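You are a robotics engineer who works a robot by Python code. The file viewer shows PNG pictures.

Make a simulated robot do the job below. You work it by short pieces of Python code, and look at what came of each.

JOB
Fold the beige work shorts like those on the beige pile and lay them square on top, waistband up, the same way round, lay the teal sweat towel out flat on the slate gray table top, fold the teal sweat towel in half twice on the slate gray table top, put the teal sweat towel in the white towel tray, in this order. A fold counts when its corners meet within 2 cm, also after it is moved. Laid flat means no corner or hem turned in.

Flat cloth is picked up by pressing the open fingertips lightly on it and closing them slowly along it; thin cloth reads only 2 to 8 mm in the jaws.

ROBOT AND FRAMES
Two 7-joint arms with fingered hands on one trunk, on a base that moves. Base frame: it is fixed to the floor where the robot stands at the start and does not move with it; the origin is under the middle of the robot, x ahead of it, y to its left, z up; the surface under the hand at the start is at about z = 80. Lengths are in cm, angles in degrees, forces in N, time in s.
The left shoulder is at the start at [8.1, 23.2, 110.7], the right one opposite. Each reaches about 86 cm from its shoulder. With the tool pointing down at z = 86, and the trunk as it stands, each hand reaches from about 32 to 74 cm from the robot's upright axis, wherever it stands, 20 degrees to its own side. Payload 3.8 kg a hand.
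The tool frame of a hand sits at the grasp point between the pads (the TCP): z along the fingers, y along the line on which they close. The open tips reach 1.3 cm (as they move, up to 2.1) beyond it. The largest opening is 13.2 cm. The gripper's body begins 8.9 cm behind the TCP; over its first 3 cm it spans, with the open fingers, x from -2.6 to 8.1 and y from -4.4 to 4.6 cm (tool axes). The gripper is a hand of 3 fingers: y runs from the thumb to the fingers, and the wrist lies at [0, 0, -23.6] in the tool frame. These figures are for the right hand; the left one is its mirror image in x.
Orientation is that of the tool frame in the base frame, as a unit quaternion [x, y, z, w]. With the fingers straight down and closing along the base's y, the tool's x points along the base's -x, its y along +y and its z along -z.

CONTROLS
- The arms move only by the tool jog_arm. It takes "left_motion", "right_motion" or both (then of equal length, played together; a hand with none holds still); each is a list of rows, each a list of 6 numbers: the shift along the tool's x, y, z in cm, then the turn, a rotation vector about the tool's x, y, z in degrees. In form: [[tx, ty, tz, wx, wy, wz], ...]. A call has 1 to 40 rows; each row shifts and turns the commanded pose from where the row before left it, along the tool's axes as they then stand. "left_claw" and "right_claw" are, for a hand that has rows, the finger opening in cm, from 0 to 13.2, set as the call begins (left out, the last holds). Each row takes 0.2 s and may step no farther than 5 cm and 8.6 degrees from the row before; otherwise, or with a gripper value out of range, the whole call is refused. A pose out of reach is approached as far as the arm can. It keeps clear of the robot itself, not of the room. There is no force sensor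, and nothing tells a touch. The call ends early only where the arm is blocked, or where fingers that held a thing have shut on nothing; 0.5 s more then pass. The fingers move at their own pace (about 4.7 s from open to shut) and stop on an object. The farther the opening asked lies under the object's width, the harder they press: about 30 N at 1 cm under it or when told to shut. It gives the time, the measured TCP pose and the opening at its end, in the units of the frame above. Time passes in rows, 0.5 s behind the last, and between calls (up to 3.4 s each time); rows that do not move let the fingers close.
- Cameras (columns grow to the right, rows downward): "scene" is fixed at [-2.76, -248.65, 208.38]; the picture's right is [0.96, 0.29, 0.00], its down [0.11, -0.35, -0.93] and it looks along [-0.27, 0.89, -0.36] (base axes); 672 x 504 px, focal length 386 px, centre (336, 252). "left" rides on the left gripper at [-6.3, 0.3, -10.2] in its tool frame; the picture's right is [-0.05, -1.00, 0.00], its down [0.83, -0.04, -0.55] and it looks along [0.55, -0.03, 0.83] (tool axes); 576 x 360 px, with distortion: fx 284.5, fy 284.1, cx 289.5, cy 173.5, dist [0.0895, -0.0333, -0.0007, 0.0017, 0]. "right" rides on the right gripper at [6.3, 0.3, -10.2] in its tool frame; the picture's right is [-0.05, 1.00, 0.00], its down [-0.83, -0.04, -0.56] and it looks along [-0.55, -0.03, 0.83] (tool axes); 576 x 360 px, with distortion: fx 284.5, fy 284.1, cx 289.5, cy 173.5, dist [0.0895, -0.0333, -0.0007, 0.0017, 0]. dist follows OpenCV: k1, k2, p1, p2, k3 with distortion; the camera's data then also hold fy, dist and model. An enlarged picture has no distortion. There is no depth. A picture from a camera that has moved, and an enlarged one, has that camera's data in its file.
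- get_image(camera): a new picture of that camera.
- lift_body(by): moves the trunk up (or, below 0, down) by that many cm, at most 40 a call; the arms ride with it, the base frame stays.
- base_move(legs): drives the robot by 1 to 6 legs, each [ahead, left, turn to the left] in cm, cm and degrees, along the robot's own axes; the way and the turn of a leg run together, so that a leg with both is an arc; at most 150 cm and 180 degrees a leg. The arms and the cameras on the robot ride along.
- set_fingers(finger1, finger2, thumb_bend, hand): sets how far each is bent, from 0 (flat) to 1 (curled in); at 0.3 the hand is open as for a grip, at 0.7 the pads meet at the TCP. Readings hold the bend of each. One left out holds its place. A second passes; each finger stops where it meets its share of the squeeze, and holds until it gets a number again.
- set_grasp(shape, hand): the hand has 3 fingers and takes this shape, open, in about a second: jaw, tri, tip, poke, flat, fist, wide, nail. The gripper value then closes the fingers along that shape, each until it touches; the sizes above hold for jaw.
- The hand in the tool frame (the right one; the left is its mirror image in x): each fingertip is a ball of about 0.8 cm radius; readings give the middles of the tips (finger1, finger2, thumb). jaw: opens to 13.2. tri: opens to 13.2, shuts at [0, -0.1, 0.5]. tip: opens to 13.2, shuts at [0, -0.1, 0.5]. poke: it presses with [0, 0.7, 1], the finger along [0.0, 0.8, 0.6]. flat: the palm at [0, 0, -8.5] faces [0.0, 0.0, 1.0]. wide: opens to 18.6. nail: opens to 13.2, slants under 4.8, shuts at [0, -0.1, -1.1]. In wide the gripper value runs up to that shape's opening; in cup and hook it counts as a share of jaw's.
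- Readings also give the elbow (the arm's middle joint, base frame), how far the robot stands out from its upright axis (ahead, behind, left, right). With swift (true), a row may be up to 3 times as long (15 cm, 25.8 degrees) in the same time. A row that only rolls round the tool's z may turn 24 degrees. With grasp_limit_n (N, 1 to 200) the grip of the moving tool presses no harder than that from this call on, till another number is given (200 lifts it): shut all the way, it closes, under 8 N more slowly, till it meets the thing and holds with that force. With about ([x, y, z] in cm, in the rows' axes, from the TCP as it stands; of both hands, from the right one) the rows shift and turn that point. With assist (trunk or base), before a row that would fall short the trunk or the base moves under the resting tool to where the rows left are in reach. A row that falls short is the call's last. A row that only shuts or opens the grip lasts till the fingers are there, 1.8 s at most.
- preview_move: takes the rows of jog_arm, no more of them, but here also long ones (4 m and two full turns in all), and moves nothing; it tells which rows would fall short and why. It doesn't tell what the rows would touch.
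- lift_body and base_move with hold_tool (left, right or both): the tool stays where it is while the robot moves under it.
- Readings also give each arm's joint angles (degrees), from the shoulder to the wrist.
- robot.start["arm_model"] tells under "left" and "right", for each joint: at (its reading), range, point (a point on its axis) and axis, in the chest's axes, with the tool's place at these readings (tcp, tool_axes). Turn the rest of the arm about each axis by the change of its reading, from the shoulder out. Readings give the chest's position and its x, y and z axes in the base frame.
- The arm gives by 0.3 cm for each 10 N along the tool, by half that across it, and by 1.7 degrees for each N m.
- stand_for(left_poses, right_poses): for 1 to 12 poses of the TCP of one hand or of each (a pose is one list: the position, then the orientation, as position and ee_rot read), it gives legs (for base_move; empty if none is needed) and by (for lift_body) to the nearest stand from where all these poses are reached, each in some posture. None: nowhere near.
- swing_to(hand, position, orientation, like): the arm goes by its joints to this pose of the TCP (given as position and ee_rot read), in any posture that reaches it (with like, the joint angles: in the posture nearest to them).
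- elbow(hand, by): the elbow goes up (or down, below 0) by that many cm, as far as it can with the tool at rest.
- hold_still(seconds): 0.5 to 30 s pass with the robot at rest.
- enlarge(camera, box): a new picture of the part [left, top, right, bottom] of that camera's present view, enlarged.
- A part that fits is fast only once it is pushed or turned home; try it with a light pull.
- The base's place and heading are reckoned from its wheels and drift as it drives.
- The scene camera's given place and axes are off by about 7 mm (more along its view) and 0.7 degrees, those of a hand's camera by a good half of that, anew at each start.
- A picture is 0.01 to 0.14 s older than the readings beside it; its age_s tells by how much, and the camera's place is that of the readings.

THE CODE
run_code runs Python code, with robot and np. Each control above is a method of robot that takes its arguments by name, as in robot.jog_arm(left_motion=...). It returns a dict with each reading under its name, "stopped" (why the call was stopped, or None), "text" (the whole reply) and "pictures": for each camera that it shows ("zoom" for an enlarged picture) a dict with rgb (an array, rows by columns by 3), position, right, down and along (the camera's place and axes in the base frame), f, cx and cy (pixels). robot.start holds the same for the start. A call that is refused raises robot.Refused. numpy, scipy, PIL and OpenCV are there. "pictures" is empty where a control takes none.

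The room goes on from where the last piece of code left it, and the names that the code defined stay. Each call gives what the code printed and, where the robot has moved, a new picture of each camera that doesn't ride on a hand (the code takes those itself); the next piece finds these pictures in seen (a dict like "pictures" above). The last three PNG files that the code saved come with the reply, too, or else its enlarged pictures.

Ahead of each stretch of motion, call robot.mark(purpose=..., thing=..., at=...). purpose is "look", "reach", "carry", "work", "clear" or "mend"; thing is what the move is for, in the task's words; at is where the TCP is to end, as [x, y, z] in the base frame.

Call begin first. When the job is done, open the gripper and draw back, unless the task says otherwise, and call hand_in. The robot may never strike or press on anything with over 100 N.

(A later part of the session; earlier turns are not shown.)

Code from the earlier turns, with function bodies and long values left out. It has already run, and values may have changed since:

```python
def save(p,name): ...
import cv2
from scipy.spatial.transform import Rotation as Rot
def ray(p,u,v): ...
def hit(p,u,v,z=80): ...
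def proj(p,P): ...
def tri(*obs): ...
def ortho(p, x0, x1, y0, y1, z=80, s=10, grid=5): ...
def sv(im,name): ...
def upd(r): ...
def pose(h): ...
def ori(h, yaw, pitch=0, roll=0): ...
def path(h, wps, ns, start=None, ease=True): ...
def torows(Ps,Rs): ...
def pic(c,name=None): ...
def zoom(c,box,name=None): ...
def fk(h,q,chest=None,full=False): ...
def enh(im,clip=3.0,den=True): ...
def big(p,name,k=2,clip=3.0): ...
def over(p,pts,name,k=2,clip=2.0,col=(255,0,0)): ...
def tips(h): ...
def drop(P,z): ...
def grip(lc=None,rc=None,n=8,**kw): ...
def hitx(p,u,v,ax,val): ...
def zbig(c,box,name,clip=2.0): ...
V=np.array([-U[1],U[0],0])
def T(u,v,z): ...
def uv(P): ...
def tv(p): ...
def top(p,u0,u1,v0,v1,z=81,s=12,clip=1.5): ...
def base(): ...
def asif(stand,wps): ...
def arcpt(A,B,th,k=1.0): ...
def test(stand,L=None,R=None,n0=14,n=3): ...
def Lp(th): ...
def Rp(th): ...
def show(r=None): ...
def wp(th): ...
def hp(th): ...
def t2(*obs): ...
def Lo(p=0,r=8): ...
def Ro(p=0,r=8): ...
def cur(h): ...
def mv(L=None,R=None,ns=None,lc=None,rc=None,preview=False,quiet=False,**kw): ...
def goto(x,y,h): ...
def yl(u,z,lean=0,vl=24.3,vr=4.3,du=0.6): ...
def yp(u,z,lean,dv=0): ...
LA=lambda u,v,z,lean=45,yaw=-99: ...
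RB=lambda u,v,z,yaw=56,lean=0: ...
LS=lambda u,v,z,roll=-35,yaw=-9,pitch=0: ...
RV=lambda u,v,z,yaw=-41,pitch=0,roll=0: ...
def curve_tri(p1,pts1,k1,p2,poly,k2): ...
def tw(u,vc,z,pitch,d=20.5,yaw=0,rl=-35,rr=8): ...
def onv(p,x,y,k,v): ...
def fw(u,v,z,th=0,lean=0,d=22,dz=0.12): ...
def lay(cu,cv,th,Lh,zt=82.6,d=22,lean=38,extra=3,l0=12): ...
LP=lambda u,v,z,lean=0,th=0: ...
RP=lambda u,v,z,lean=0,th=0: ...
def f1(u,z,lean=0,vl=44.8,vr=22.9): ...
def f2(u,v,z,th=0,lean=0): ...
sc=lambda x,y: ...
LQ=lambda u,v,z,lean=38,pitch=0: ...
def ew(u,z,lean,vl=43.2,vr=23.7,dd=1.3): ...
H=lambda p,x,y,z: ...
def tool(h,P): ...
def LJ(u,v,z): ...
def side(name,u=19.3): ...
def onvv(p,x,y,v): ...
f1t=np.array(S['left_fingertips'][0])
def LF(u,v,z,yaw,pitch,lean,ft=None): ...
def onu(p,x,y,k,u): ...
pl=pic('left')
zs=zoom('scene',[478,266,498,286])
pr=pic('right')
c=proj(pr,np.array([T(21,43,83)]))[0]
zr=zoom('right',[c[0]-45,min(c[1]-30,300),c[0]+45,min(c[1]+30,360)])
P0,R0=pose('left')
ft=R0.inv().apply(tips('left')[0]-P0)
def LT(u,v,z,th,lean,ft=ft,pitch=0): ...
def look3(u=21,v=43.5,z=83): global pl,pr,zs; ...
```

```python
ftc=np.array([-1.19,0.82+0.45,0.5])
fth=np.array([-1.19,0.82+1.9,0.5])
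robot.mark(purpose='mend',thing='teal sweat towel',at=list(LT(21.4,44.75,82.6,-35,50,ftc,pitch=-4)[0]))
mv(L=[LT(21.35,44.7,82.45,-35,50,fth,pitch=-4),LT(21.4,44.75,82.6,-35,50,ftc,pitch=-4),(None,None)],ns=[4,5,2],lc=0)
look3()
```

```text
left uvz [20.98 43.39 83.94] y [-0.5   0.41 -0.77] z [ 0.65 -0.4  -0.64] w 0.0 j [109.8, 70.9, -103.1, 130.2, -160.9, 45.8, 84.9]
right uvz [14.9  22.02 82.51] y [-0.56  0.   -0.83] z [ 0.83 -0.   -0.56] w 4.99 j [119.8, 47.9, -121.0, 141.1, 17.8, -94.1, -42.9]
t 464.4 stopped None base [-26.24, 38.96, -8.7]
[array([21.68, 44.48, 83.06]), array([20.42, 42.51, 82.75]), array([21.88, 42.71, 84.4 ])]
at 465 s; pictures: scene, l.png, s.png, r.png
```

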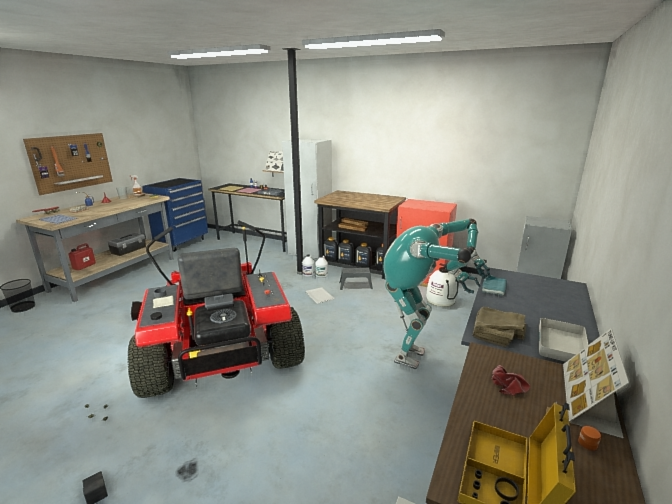

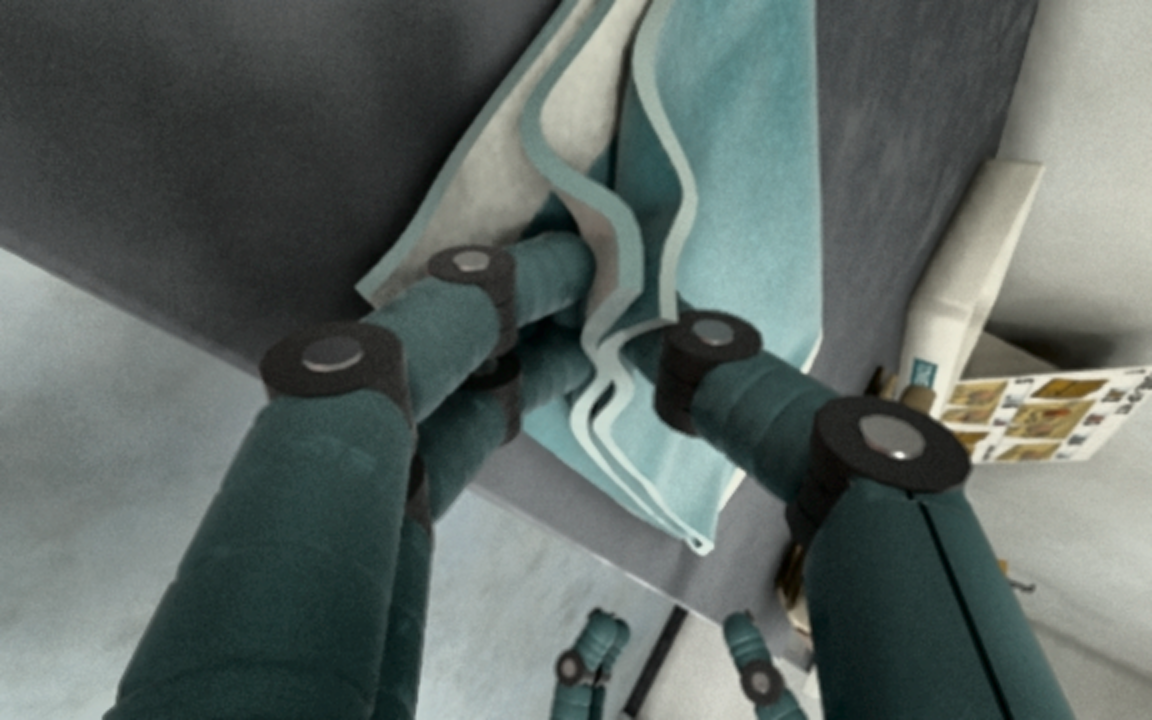

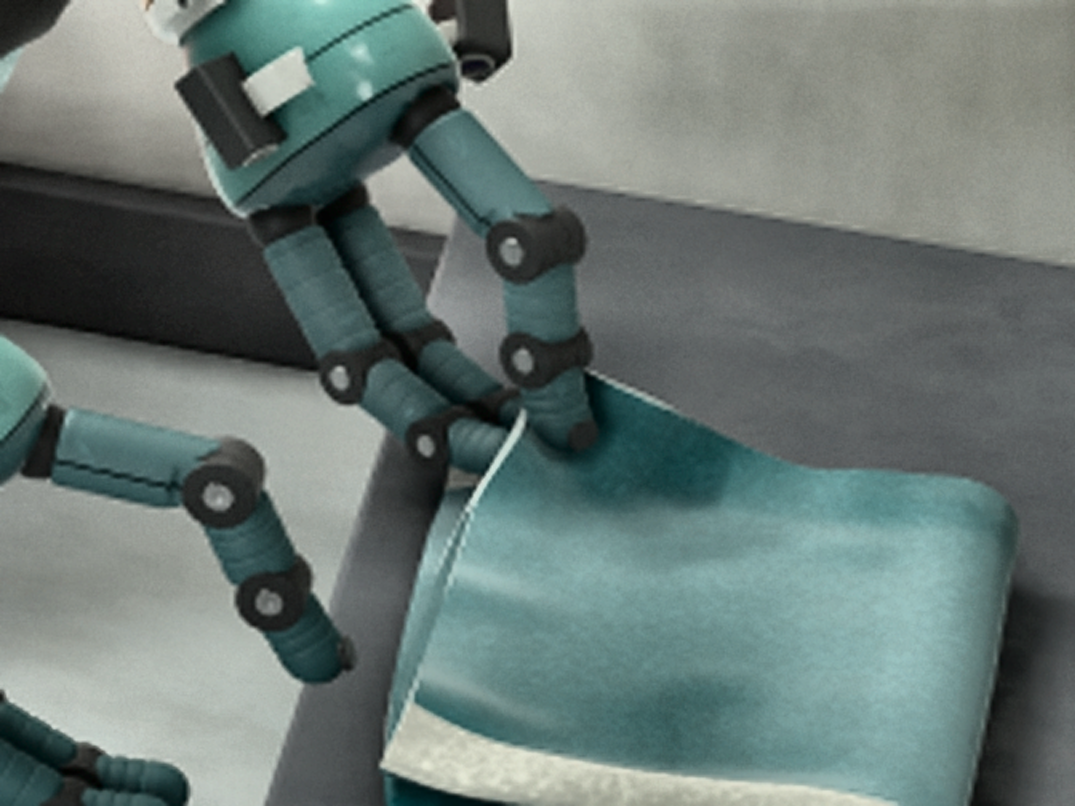

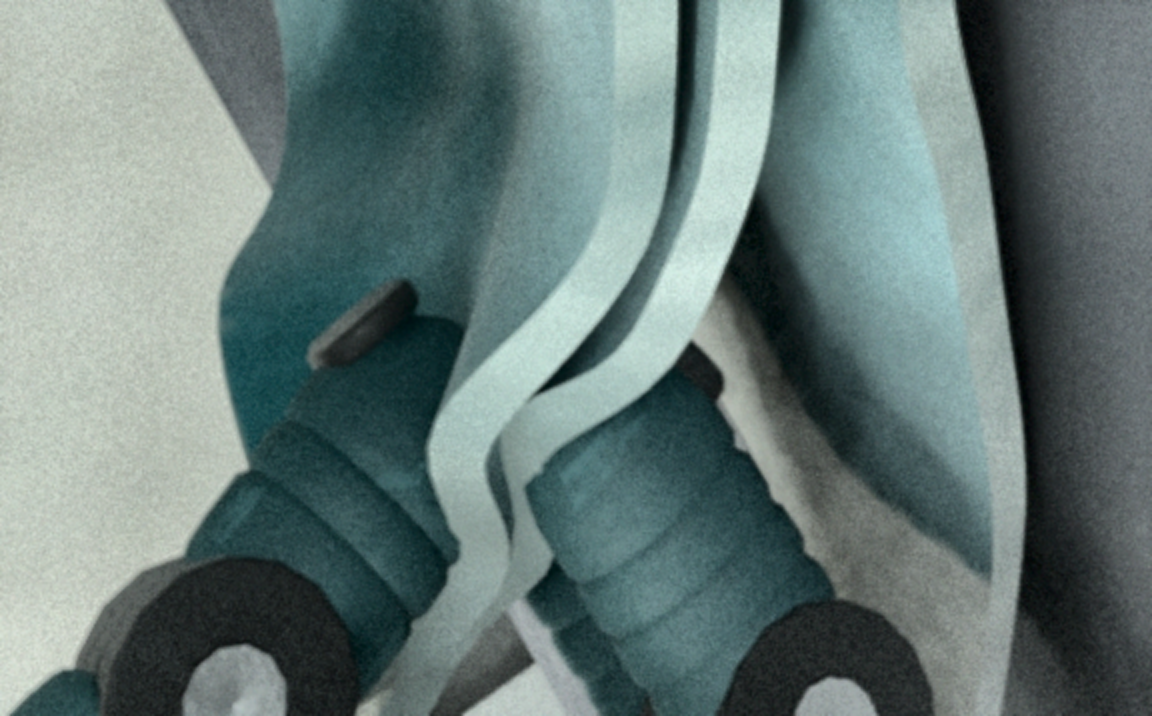

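```python
RL=pose('left')[1]
robot.mark(purpose='mend',thing='teal sweat towel',at=list(T(22.5,42.6,91)))
mv(L=[(T(21.5,43.2,87.3),None),(T(22.8,42.5,91),ori('left',-134,-2,56))],R=[RP(15.4,24,85.0,53),RP(17.6,27.5,85.5,52)],ns=[4,5])
pl=pic('left'); over(pl,[],'l.png'); pr=pic('right'); over(pr,[],'r.png'); zbig('scene',[462,258,518,304],'s.png')
print([np.round(uv(t),2) for t in tips('right')])
```

```text
left uvz [22.79 42.39 91.15] y [-0.44  0.35 -0.83] z [ 0.69 -0.46 -0.56] w 0.0 j [114.5, 74.6, -99.1, 130.9, -156.5, 42.6, 84.0]
right uvz [17.47 27.55 85.5 ] y [-0.62  0.01 -0.79] z [ 0.79 -0.   -0.62] w 4.99 j [125.1, 43.7, -112.1, 133.2, 33.1, -87.0, -48.5]
t 467.1 stopped None base [-26.24, 38.96, -8.7]
[array([15.89, 26.36, 82.63]), array([15.89, 28.7 , 82.55]), array([19.9 , 27.6 , 87.91])]
at 467 s; pictures: scene, l.png, r.png, s.png
```

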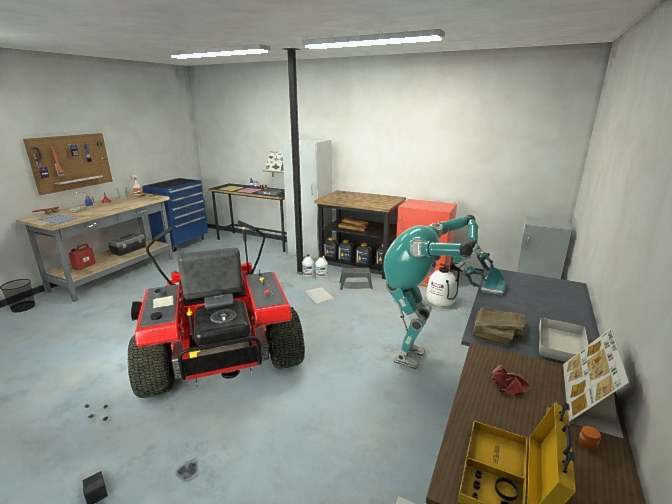

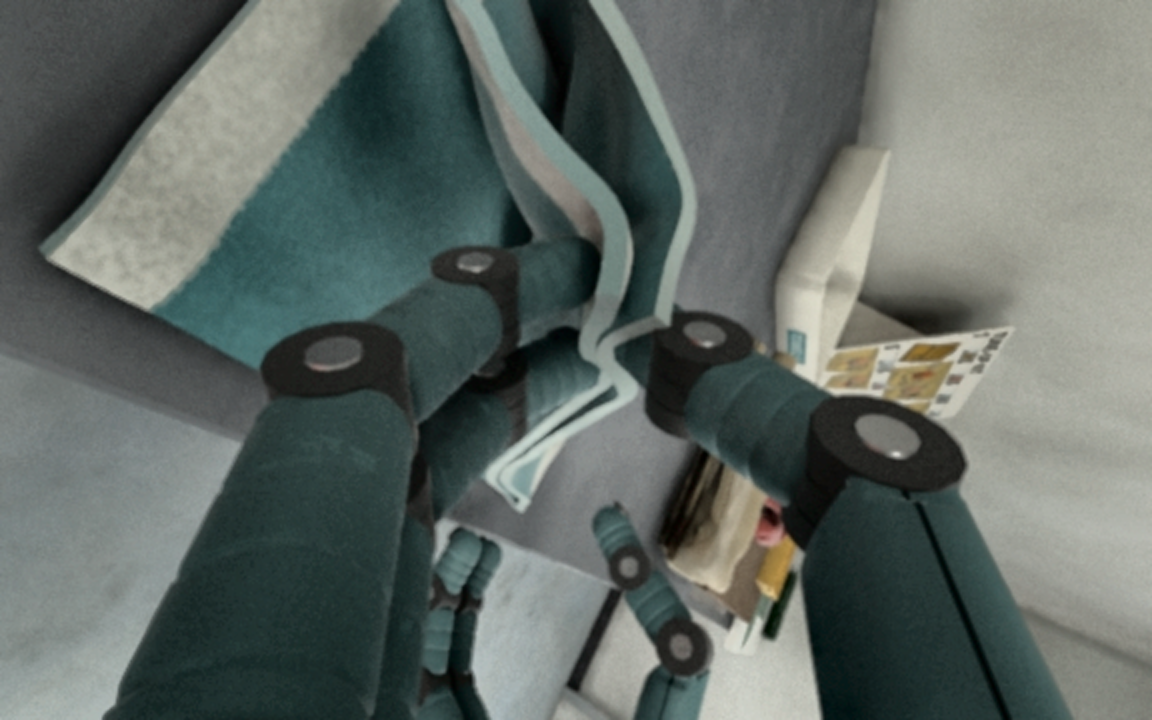

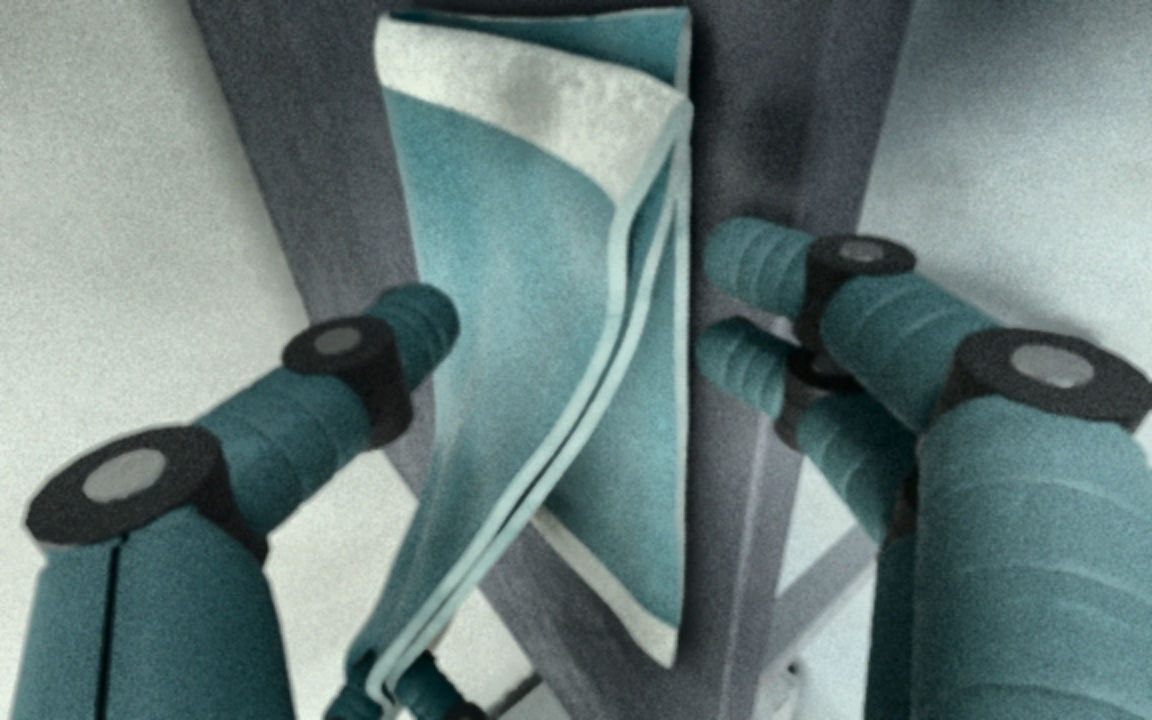

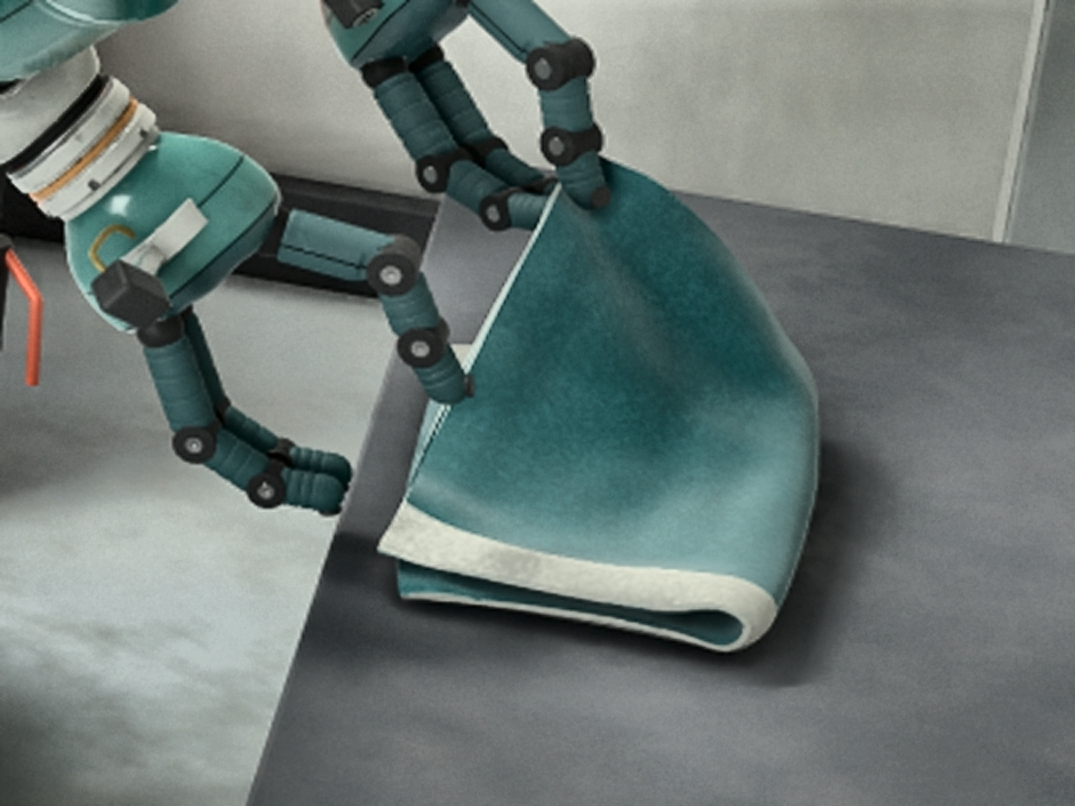

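```python
for x,y in [(690,105),(677,200),(655,270),(630,350),(590,425),(545,490)]:
    print((x,y),[np.round(onu(pr,x,y,2,u),1) for u in (19,20,21)])
print('L2 edge',[H(pr,x,y,81.0) for x,y in [(688,10),(686,250),(683,450),(672,665)]])
print('tips',proj(pr,tips('right'))*2)
print('roll tip',t2((pr,690,103,2),(pl,524,510,2)))
print('L3 low',t2((pr,677,200,2),(pl,488,472,2)))
```

```text
(690, 105) [array([19. , 24.1, 80.8]), array([20. , 24.4, 79.7]), array([21. , 24.7, 78.6])]
(677, 200) [array([19. , 26.2, 81.1]), array([20. , 26.7, 80. ]), array([21. , 27.3, 78.9])]
(655, 270) [array([19. , 27.9, 81.8]), array([20. , 28.6, 80.8]), array([21. , 29.3, 79.8])]
(630, 350) [array([19. , 30.1, 82.7]), array([20. , 31. , 81.8]), array([21. , 31.9, 80.9])]
(590, 425) [array([19. , 31.9, 84.2]), array([20. , 33. , 83.5]), array([21. , 34.1, 82.8])]
(545, 490) [array([19. , 33.3, 85.9]), array([20. , 34.6, 85.4]), array([21. , 35.8, 84.8])]
L2 edge [array([19.02, 22.2 , 81.  ]), array([18.67, 27.5 , 81.  ]), array([18.36, 34.46, 81.  ]), array([18.4 , 47.42, 81.  ])]
tips [[734.04 261.89]
 [726.17 354.68]
 [424.32 330.8 ]]
roll tip (array([18.32, 23.49, 82.42]), [0.63, 0.63])
L3 low (array([19.34, 26.18, 81.13]), [0.31, 0.31])
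at 467 s; pictures: none, as the robot has not moved
```

```python
robot.mark(purpose='mend',thing='teal sweat towel',at=list(T(23.4,27,86.6)))
mv(R=[RP(18.3,33.8,85.3,51),RP(21.0,35.2,85.2,50),RP(24.0,34.5,85.3,50),RP(24.0,31,85.8,50),RP(23.4,27,86.6,50)],ns=[4,2,2,4,5])
pl=pic('left'); over(pl,[],'l.png'); pr=pic('right'); over(pr,[],'r.png'); zbig('scene',[462,258,518,304],'s.png')
print([np.round(uv(t),2) for t in tips('right')])
```

```text
left uvz [22.77 42.4  91.11] y [-0.44  0.35 -0.83] z [ 0.69 -0.46 -0.56] w 0.0 j [114.7, 74.8, -99.1, 131.0, -156.2, 42.6, 83.8]
right uvz [23.24 26.99 86.62] y [-0.64  0.01 -0.77] z [ 0.77 -0.   -0.64] w 4.99 j [125.9, 48.6, -109.9, 124.0, 37.0, -76.1, -58.9]
t 470.9 stopped None base [-26.24, 38.96, -8.7]
[array([21.56, 25.81, 83.81]), array([21.57, 28.15, 83.72]), array([25.75, 27.04, 88.95])]
at 471 s; pictures: scene, l.png, r.png, s.png
```

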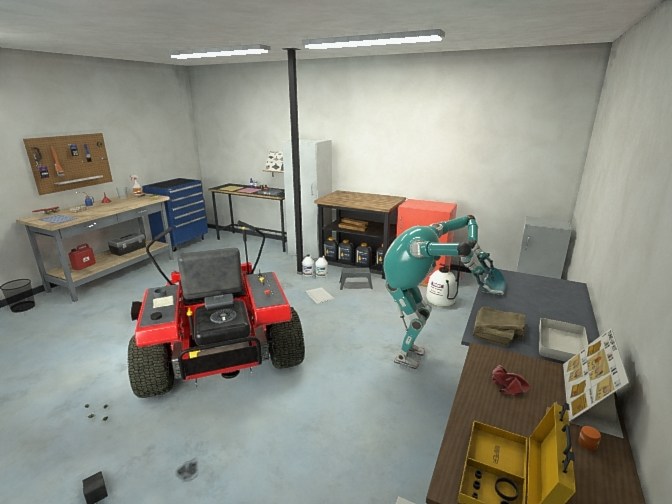

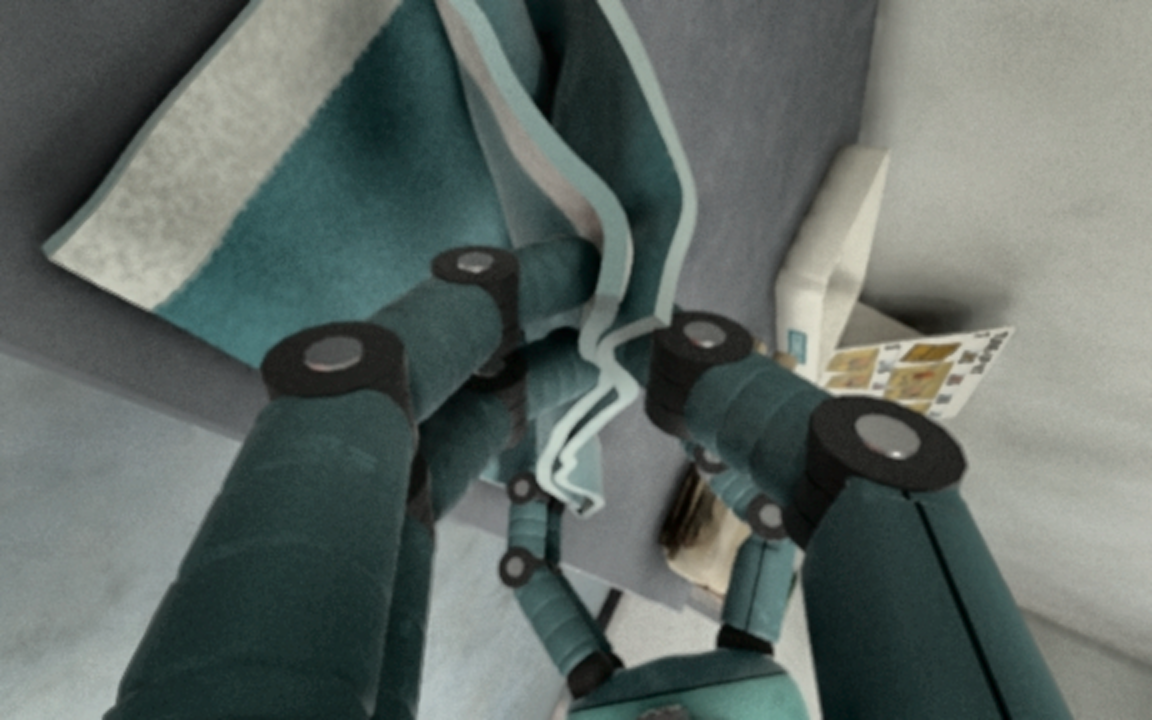

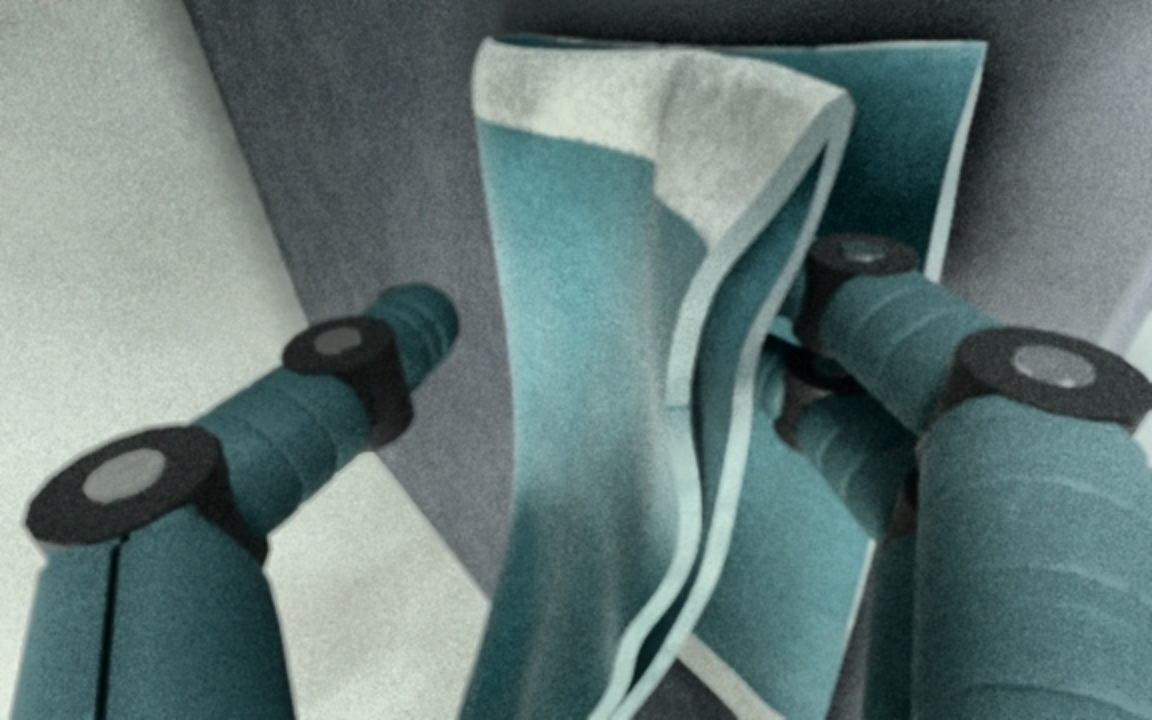

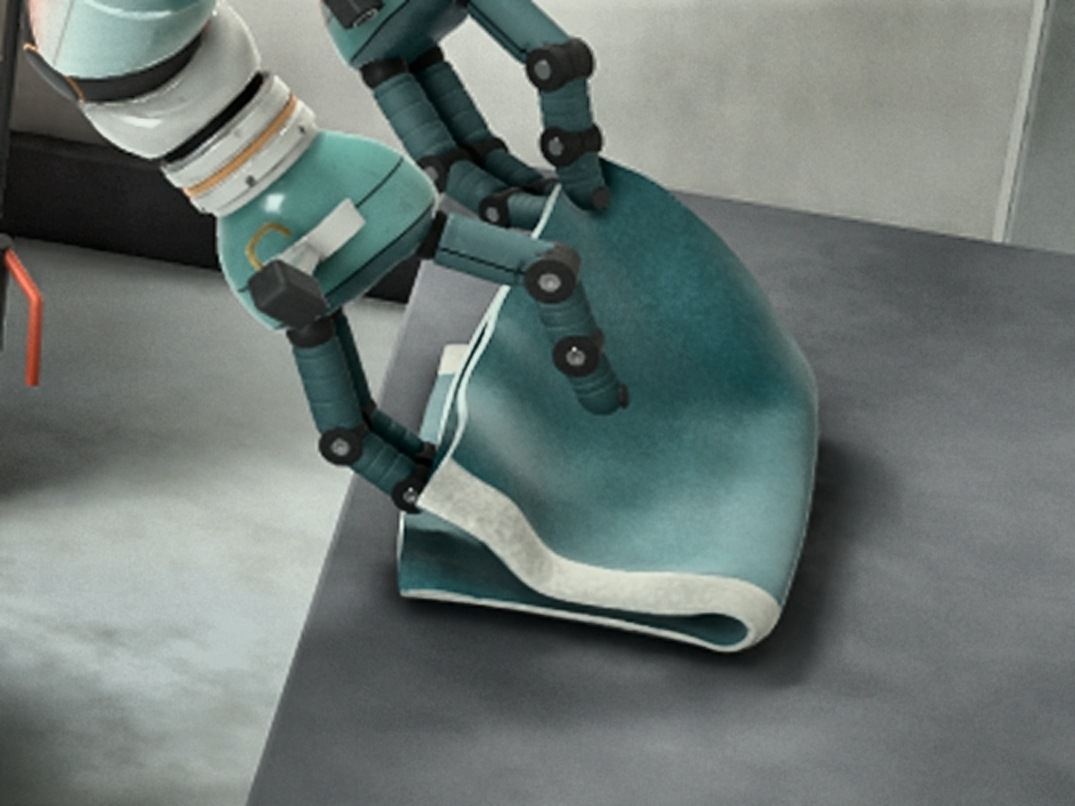

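```python
def RC(u,v,z,lean,w):  # right pose from the middle of the finger tips at opening w
    Rr=ori('right',81,0,-lean); return (T(u,v,z)-Rr.apply([0,0.82+w/2,0.5]),Rr)
mv(R=[RC(21.9,26.3,83.9,50,2.9),RC(21.9,26.2,84.0,50,0.7),(None,None)],ns=[4,4,2],rc=0)
pl=pic('left'); over(pl,[],'l.png'); pr=pic('right'); over(pr,[],'r.png'); zbig('scene',[462,258,518,304],'s.png')
print([np.round(uv(t),2) for t in tips('right')])
```

```text
left uvz [22.77 42.4  91.1 ] y [-0.44  0.35 -0.83] z [ 0.69 -0.46 -0.56] w 0.0 j [114.7, 74.8, -99.1, 131.0, -156.2, 42.6, 83.8]
right uvz [22.2  26.15 85.2 ] y [-0.64  0.01 -0.77] z [ 0.77 -0.   -0.64] w 0.0 j [124.1, 49.0, -111.0, 126.0, 34.1, -77.5, -57.0]
t 473.3 stopped None base [-26.24, 38.96, -8.7]
[array([22.36, 24.94, 84.24]), array([22.47, 27.28, 84.36]), array([23.5 , 26.11, 85.83])]
at 474 s; pictures: scene, l.png, r.png, s.png
```

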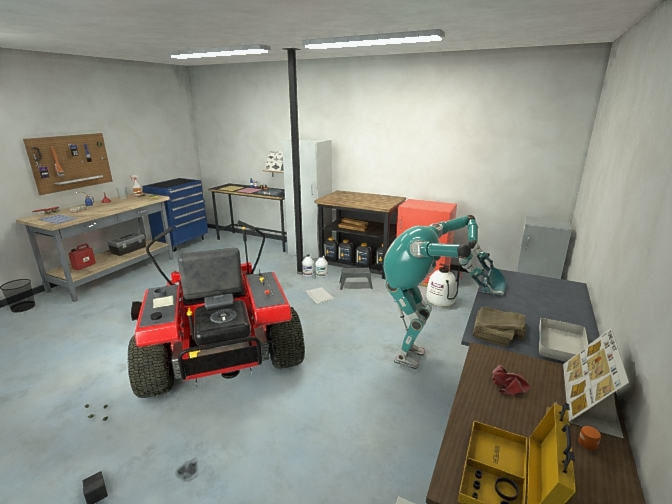

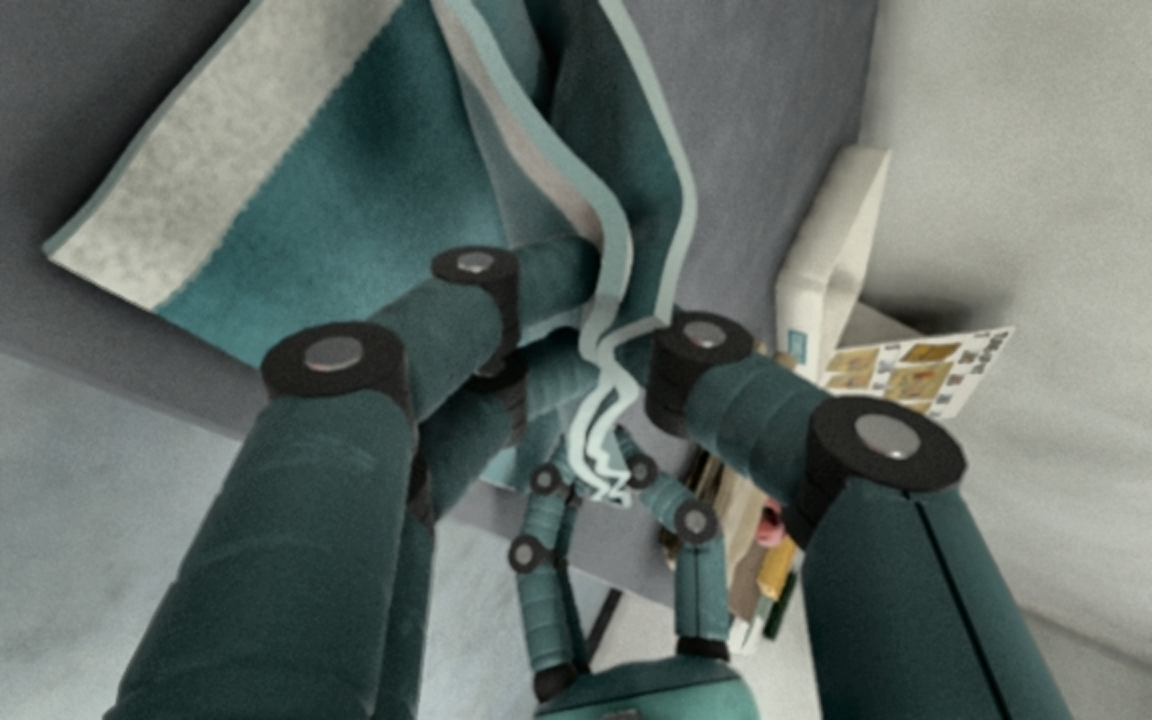

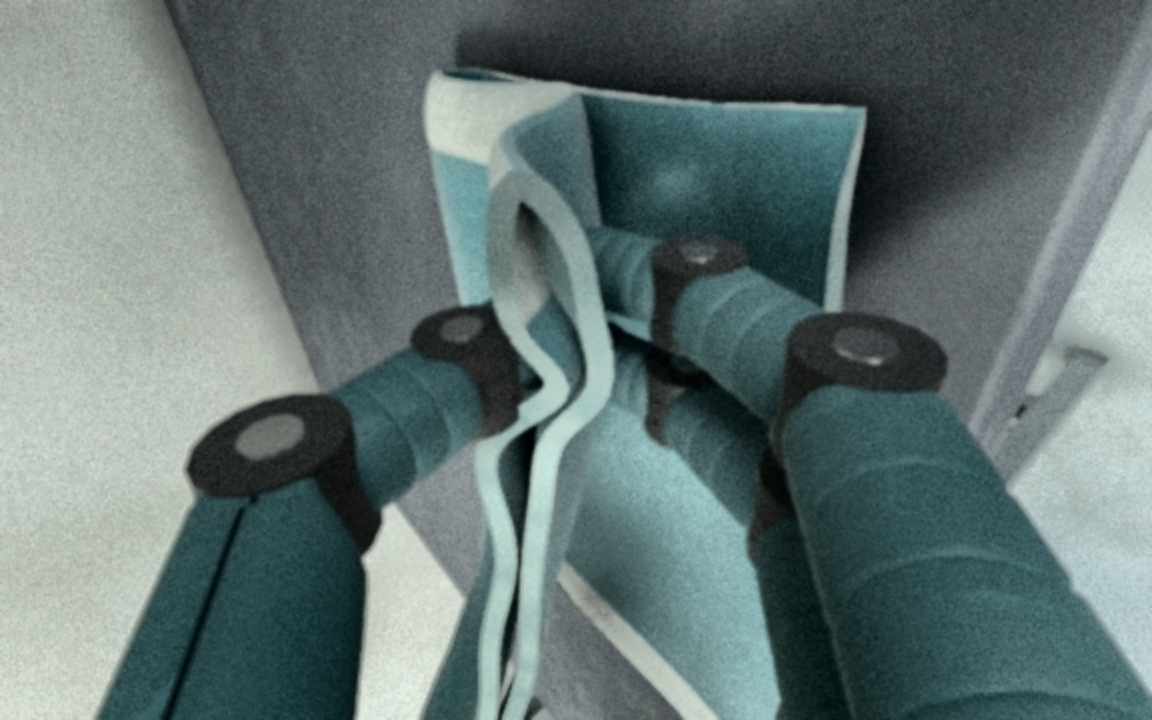

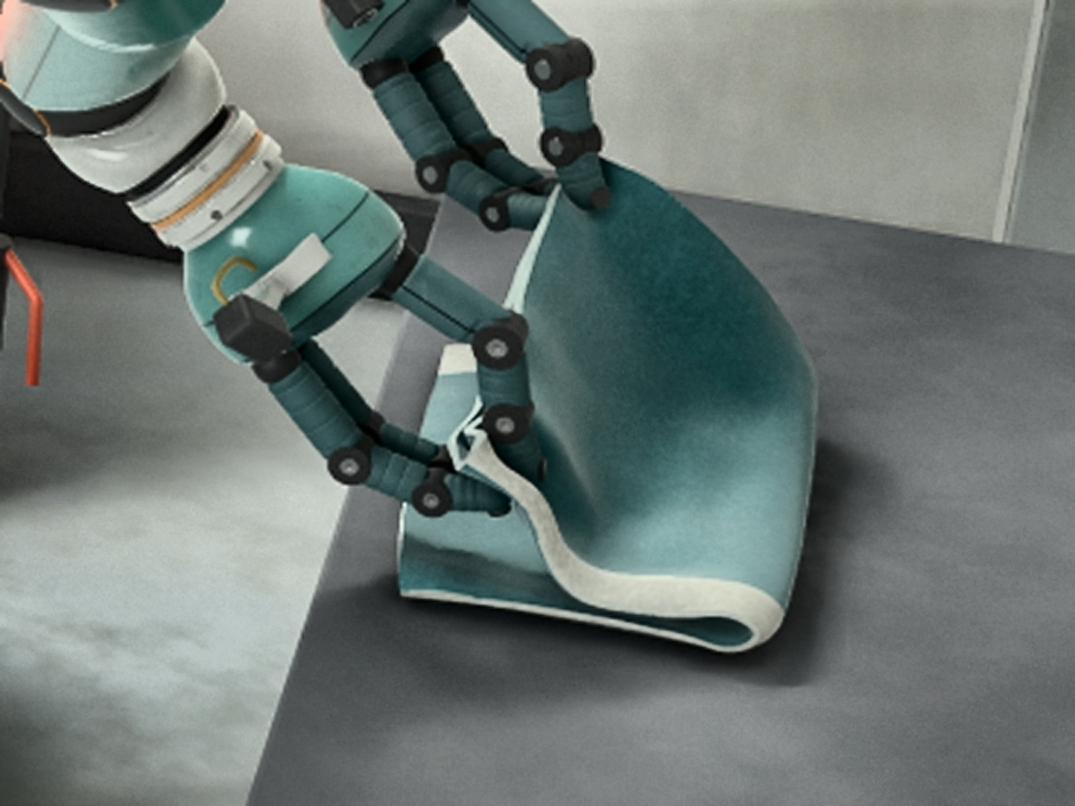

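```python
def LY(u,v,z,lean,a):
    R0=ori('left',-99,0,lean)
    best=None
    for s in (1,-1):
        R=R0*Rot.from_euler('y',s*a,degrees=True)
        if R.apply([0,0,1])@V<=1e-9: best=R
    return T(u,v,z),best
def pr2(u,z,lean,vl=43.2,vr=25.8,dd=-0.9,a=28):
    l=np.radians(lean)
    return LY(u+dd*np.sin(l)/2,vl,z-dd*np.cos(l)/2,lean,a),RP(u-dd*np.sin(l)/2,vr,z+dd*np.cos(l)/2,lean)
W=[pr2(24,93,45),pr2(27,99,25),pr2(24,105,10),pr2(19,110.5,8),pr2(14.5,110.5,8),pr2(14,103,8)]
r=mv(L=[w[0] for w in W],R=[w[1] for w in W],ns=[6,5,5,5,5,5],preview=True)
print(robot.start['arm_model']['left']['range'])
```

```text
PREVIEW max step 2.11 turn 4.36
every row is in reach
[[-66.0, 170.0], [-23.0, 147.0], [-147.0, 147.0], [2.0, 144.0], [-164.0, 164.0], [-115.0, 115.0], [-172.0, 172.0]]
at 474 s; pictures: scene
```

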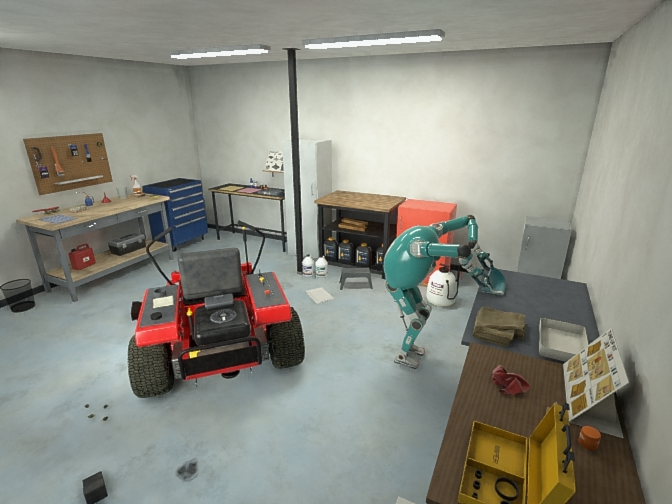

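```python
robot.mark(purpose='mend',thing='teal sweat towel',at=list(T(27,34.5,99)))
W=[pr2(24,93,45),pr2(27,99,25)]
mv(L=[w[0] for w in W],R=[w[1] for w in W],ns=[7,6])
def lk(box=[455,245,525,305]):
    global pl,pr
    pl=pic('left'); over(pl,[],'l.png'); pr=pic('right'); over(pr,[],'r.png'); zbig('scene',box,'s.png')
lk()
```

```text
left uvz [26.79 43.11 99.5 ] y [-0.91  0.   -0.42] z [ 0.37 -0.47 -0.8 ] w 0.0 j [131.8, 72.0, -97.9, 103.9, -73.3, 44.5, 51.0]
right uvz [27.1  25.8  98.55] y [-0.91  0.   -0.42] z [ 0.42  0.   -0.91] w 0.0 j [139.5, 55.2, -101.3, 98.9, 92.1, -68.3, -106.7]
t 476.6 stopped None base [-26.23, 38.96, -8.7]
at 477 s; pictures: scene, l.png, r.png, s.png
```

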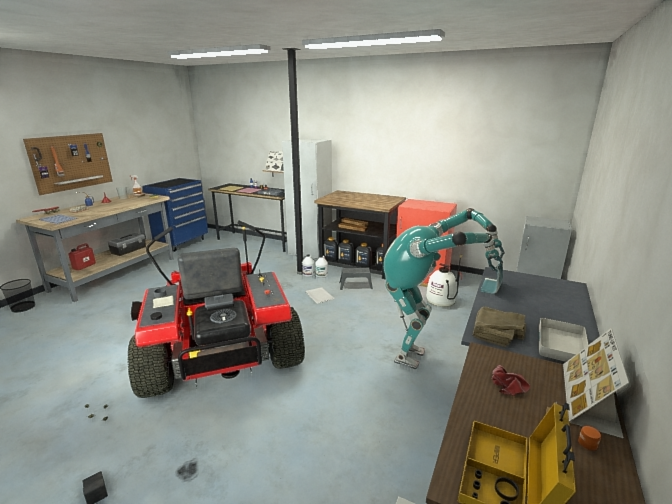

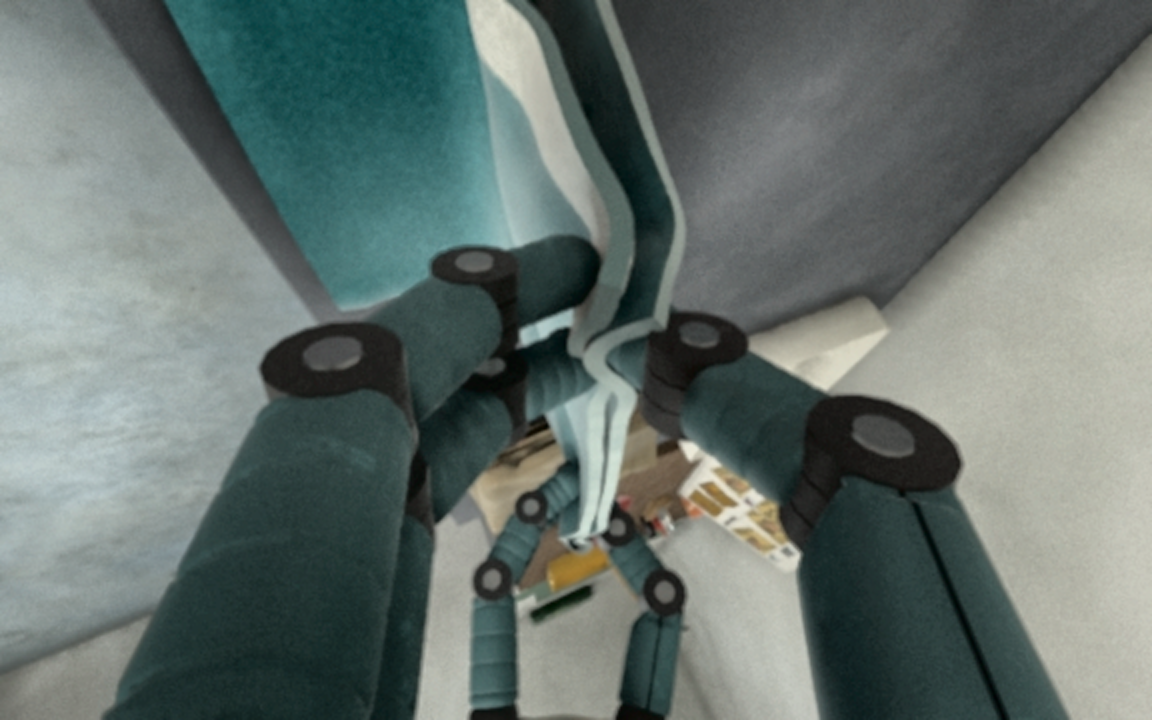

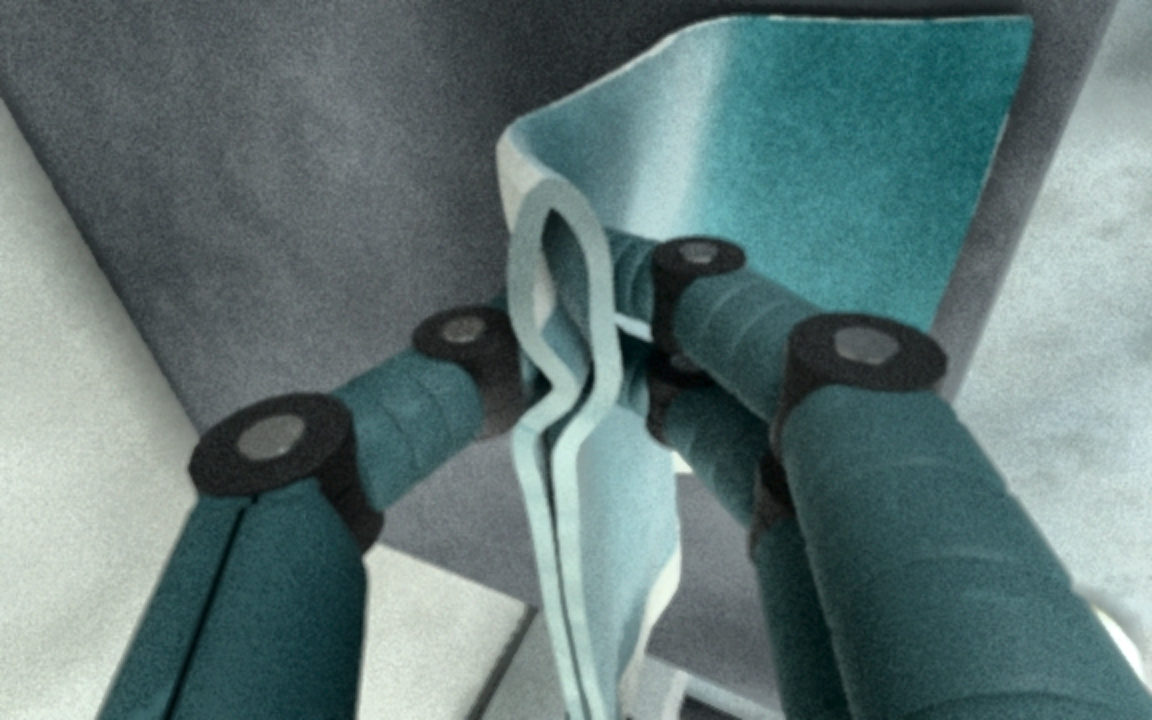

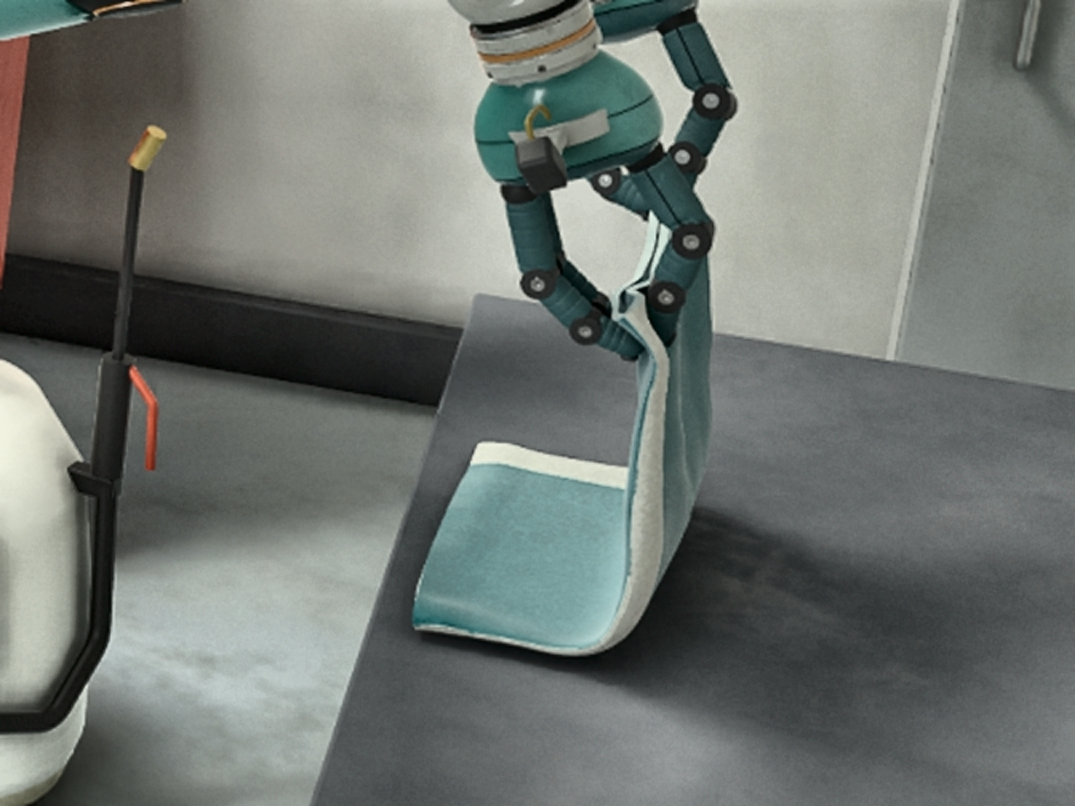

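```python
robot.mark(purpose='mend',thing='teal sweat towel',at=list(T(14,34.5,106)))
W=[pr2(24,105,12),pr2(19.5,110.3,8),pr2(14.5,110.6,8),pr2(14,106,8)]
mv(L=[w[0] for w in W],R=[w[1] for w in W],ns=[6,7,6,5])
lk([450,235,520,305])
```

```text
left uvz [ 13.92  43.04 106.53] y [-0.99 -0.   -0.14] z [ 0.13 -0.47 -0.87] w 0.0 j [141.8, 79.4, -92.8, 113.7, -54.5, 62.3, 58.4]
right uvz [ 13.88  25.82 105.51] y [-0.99  0.   -0.14] z [ 0.14  0.   -0.99] w 0.0 j [147.7, 60.7, -94.0, 106.2, 116.3, -84.0, -107.0]
t 482.4 stopped None base [-26.24, 38.96, -8.7]
at 483 s; pictures: scene, l.png, r.png, s.png
```

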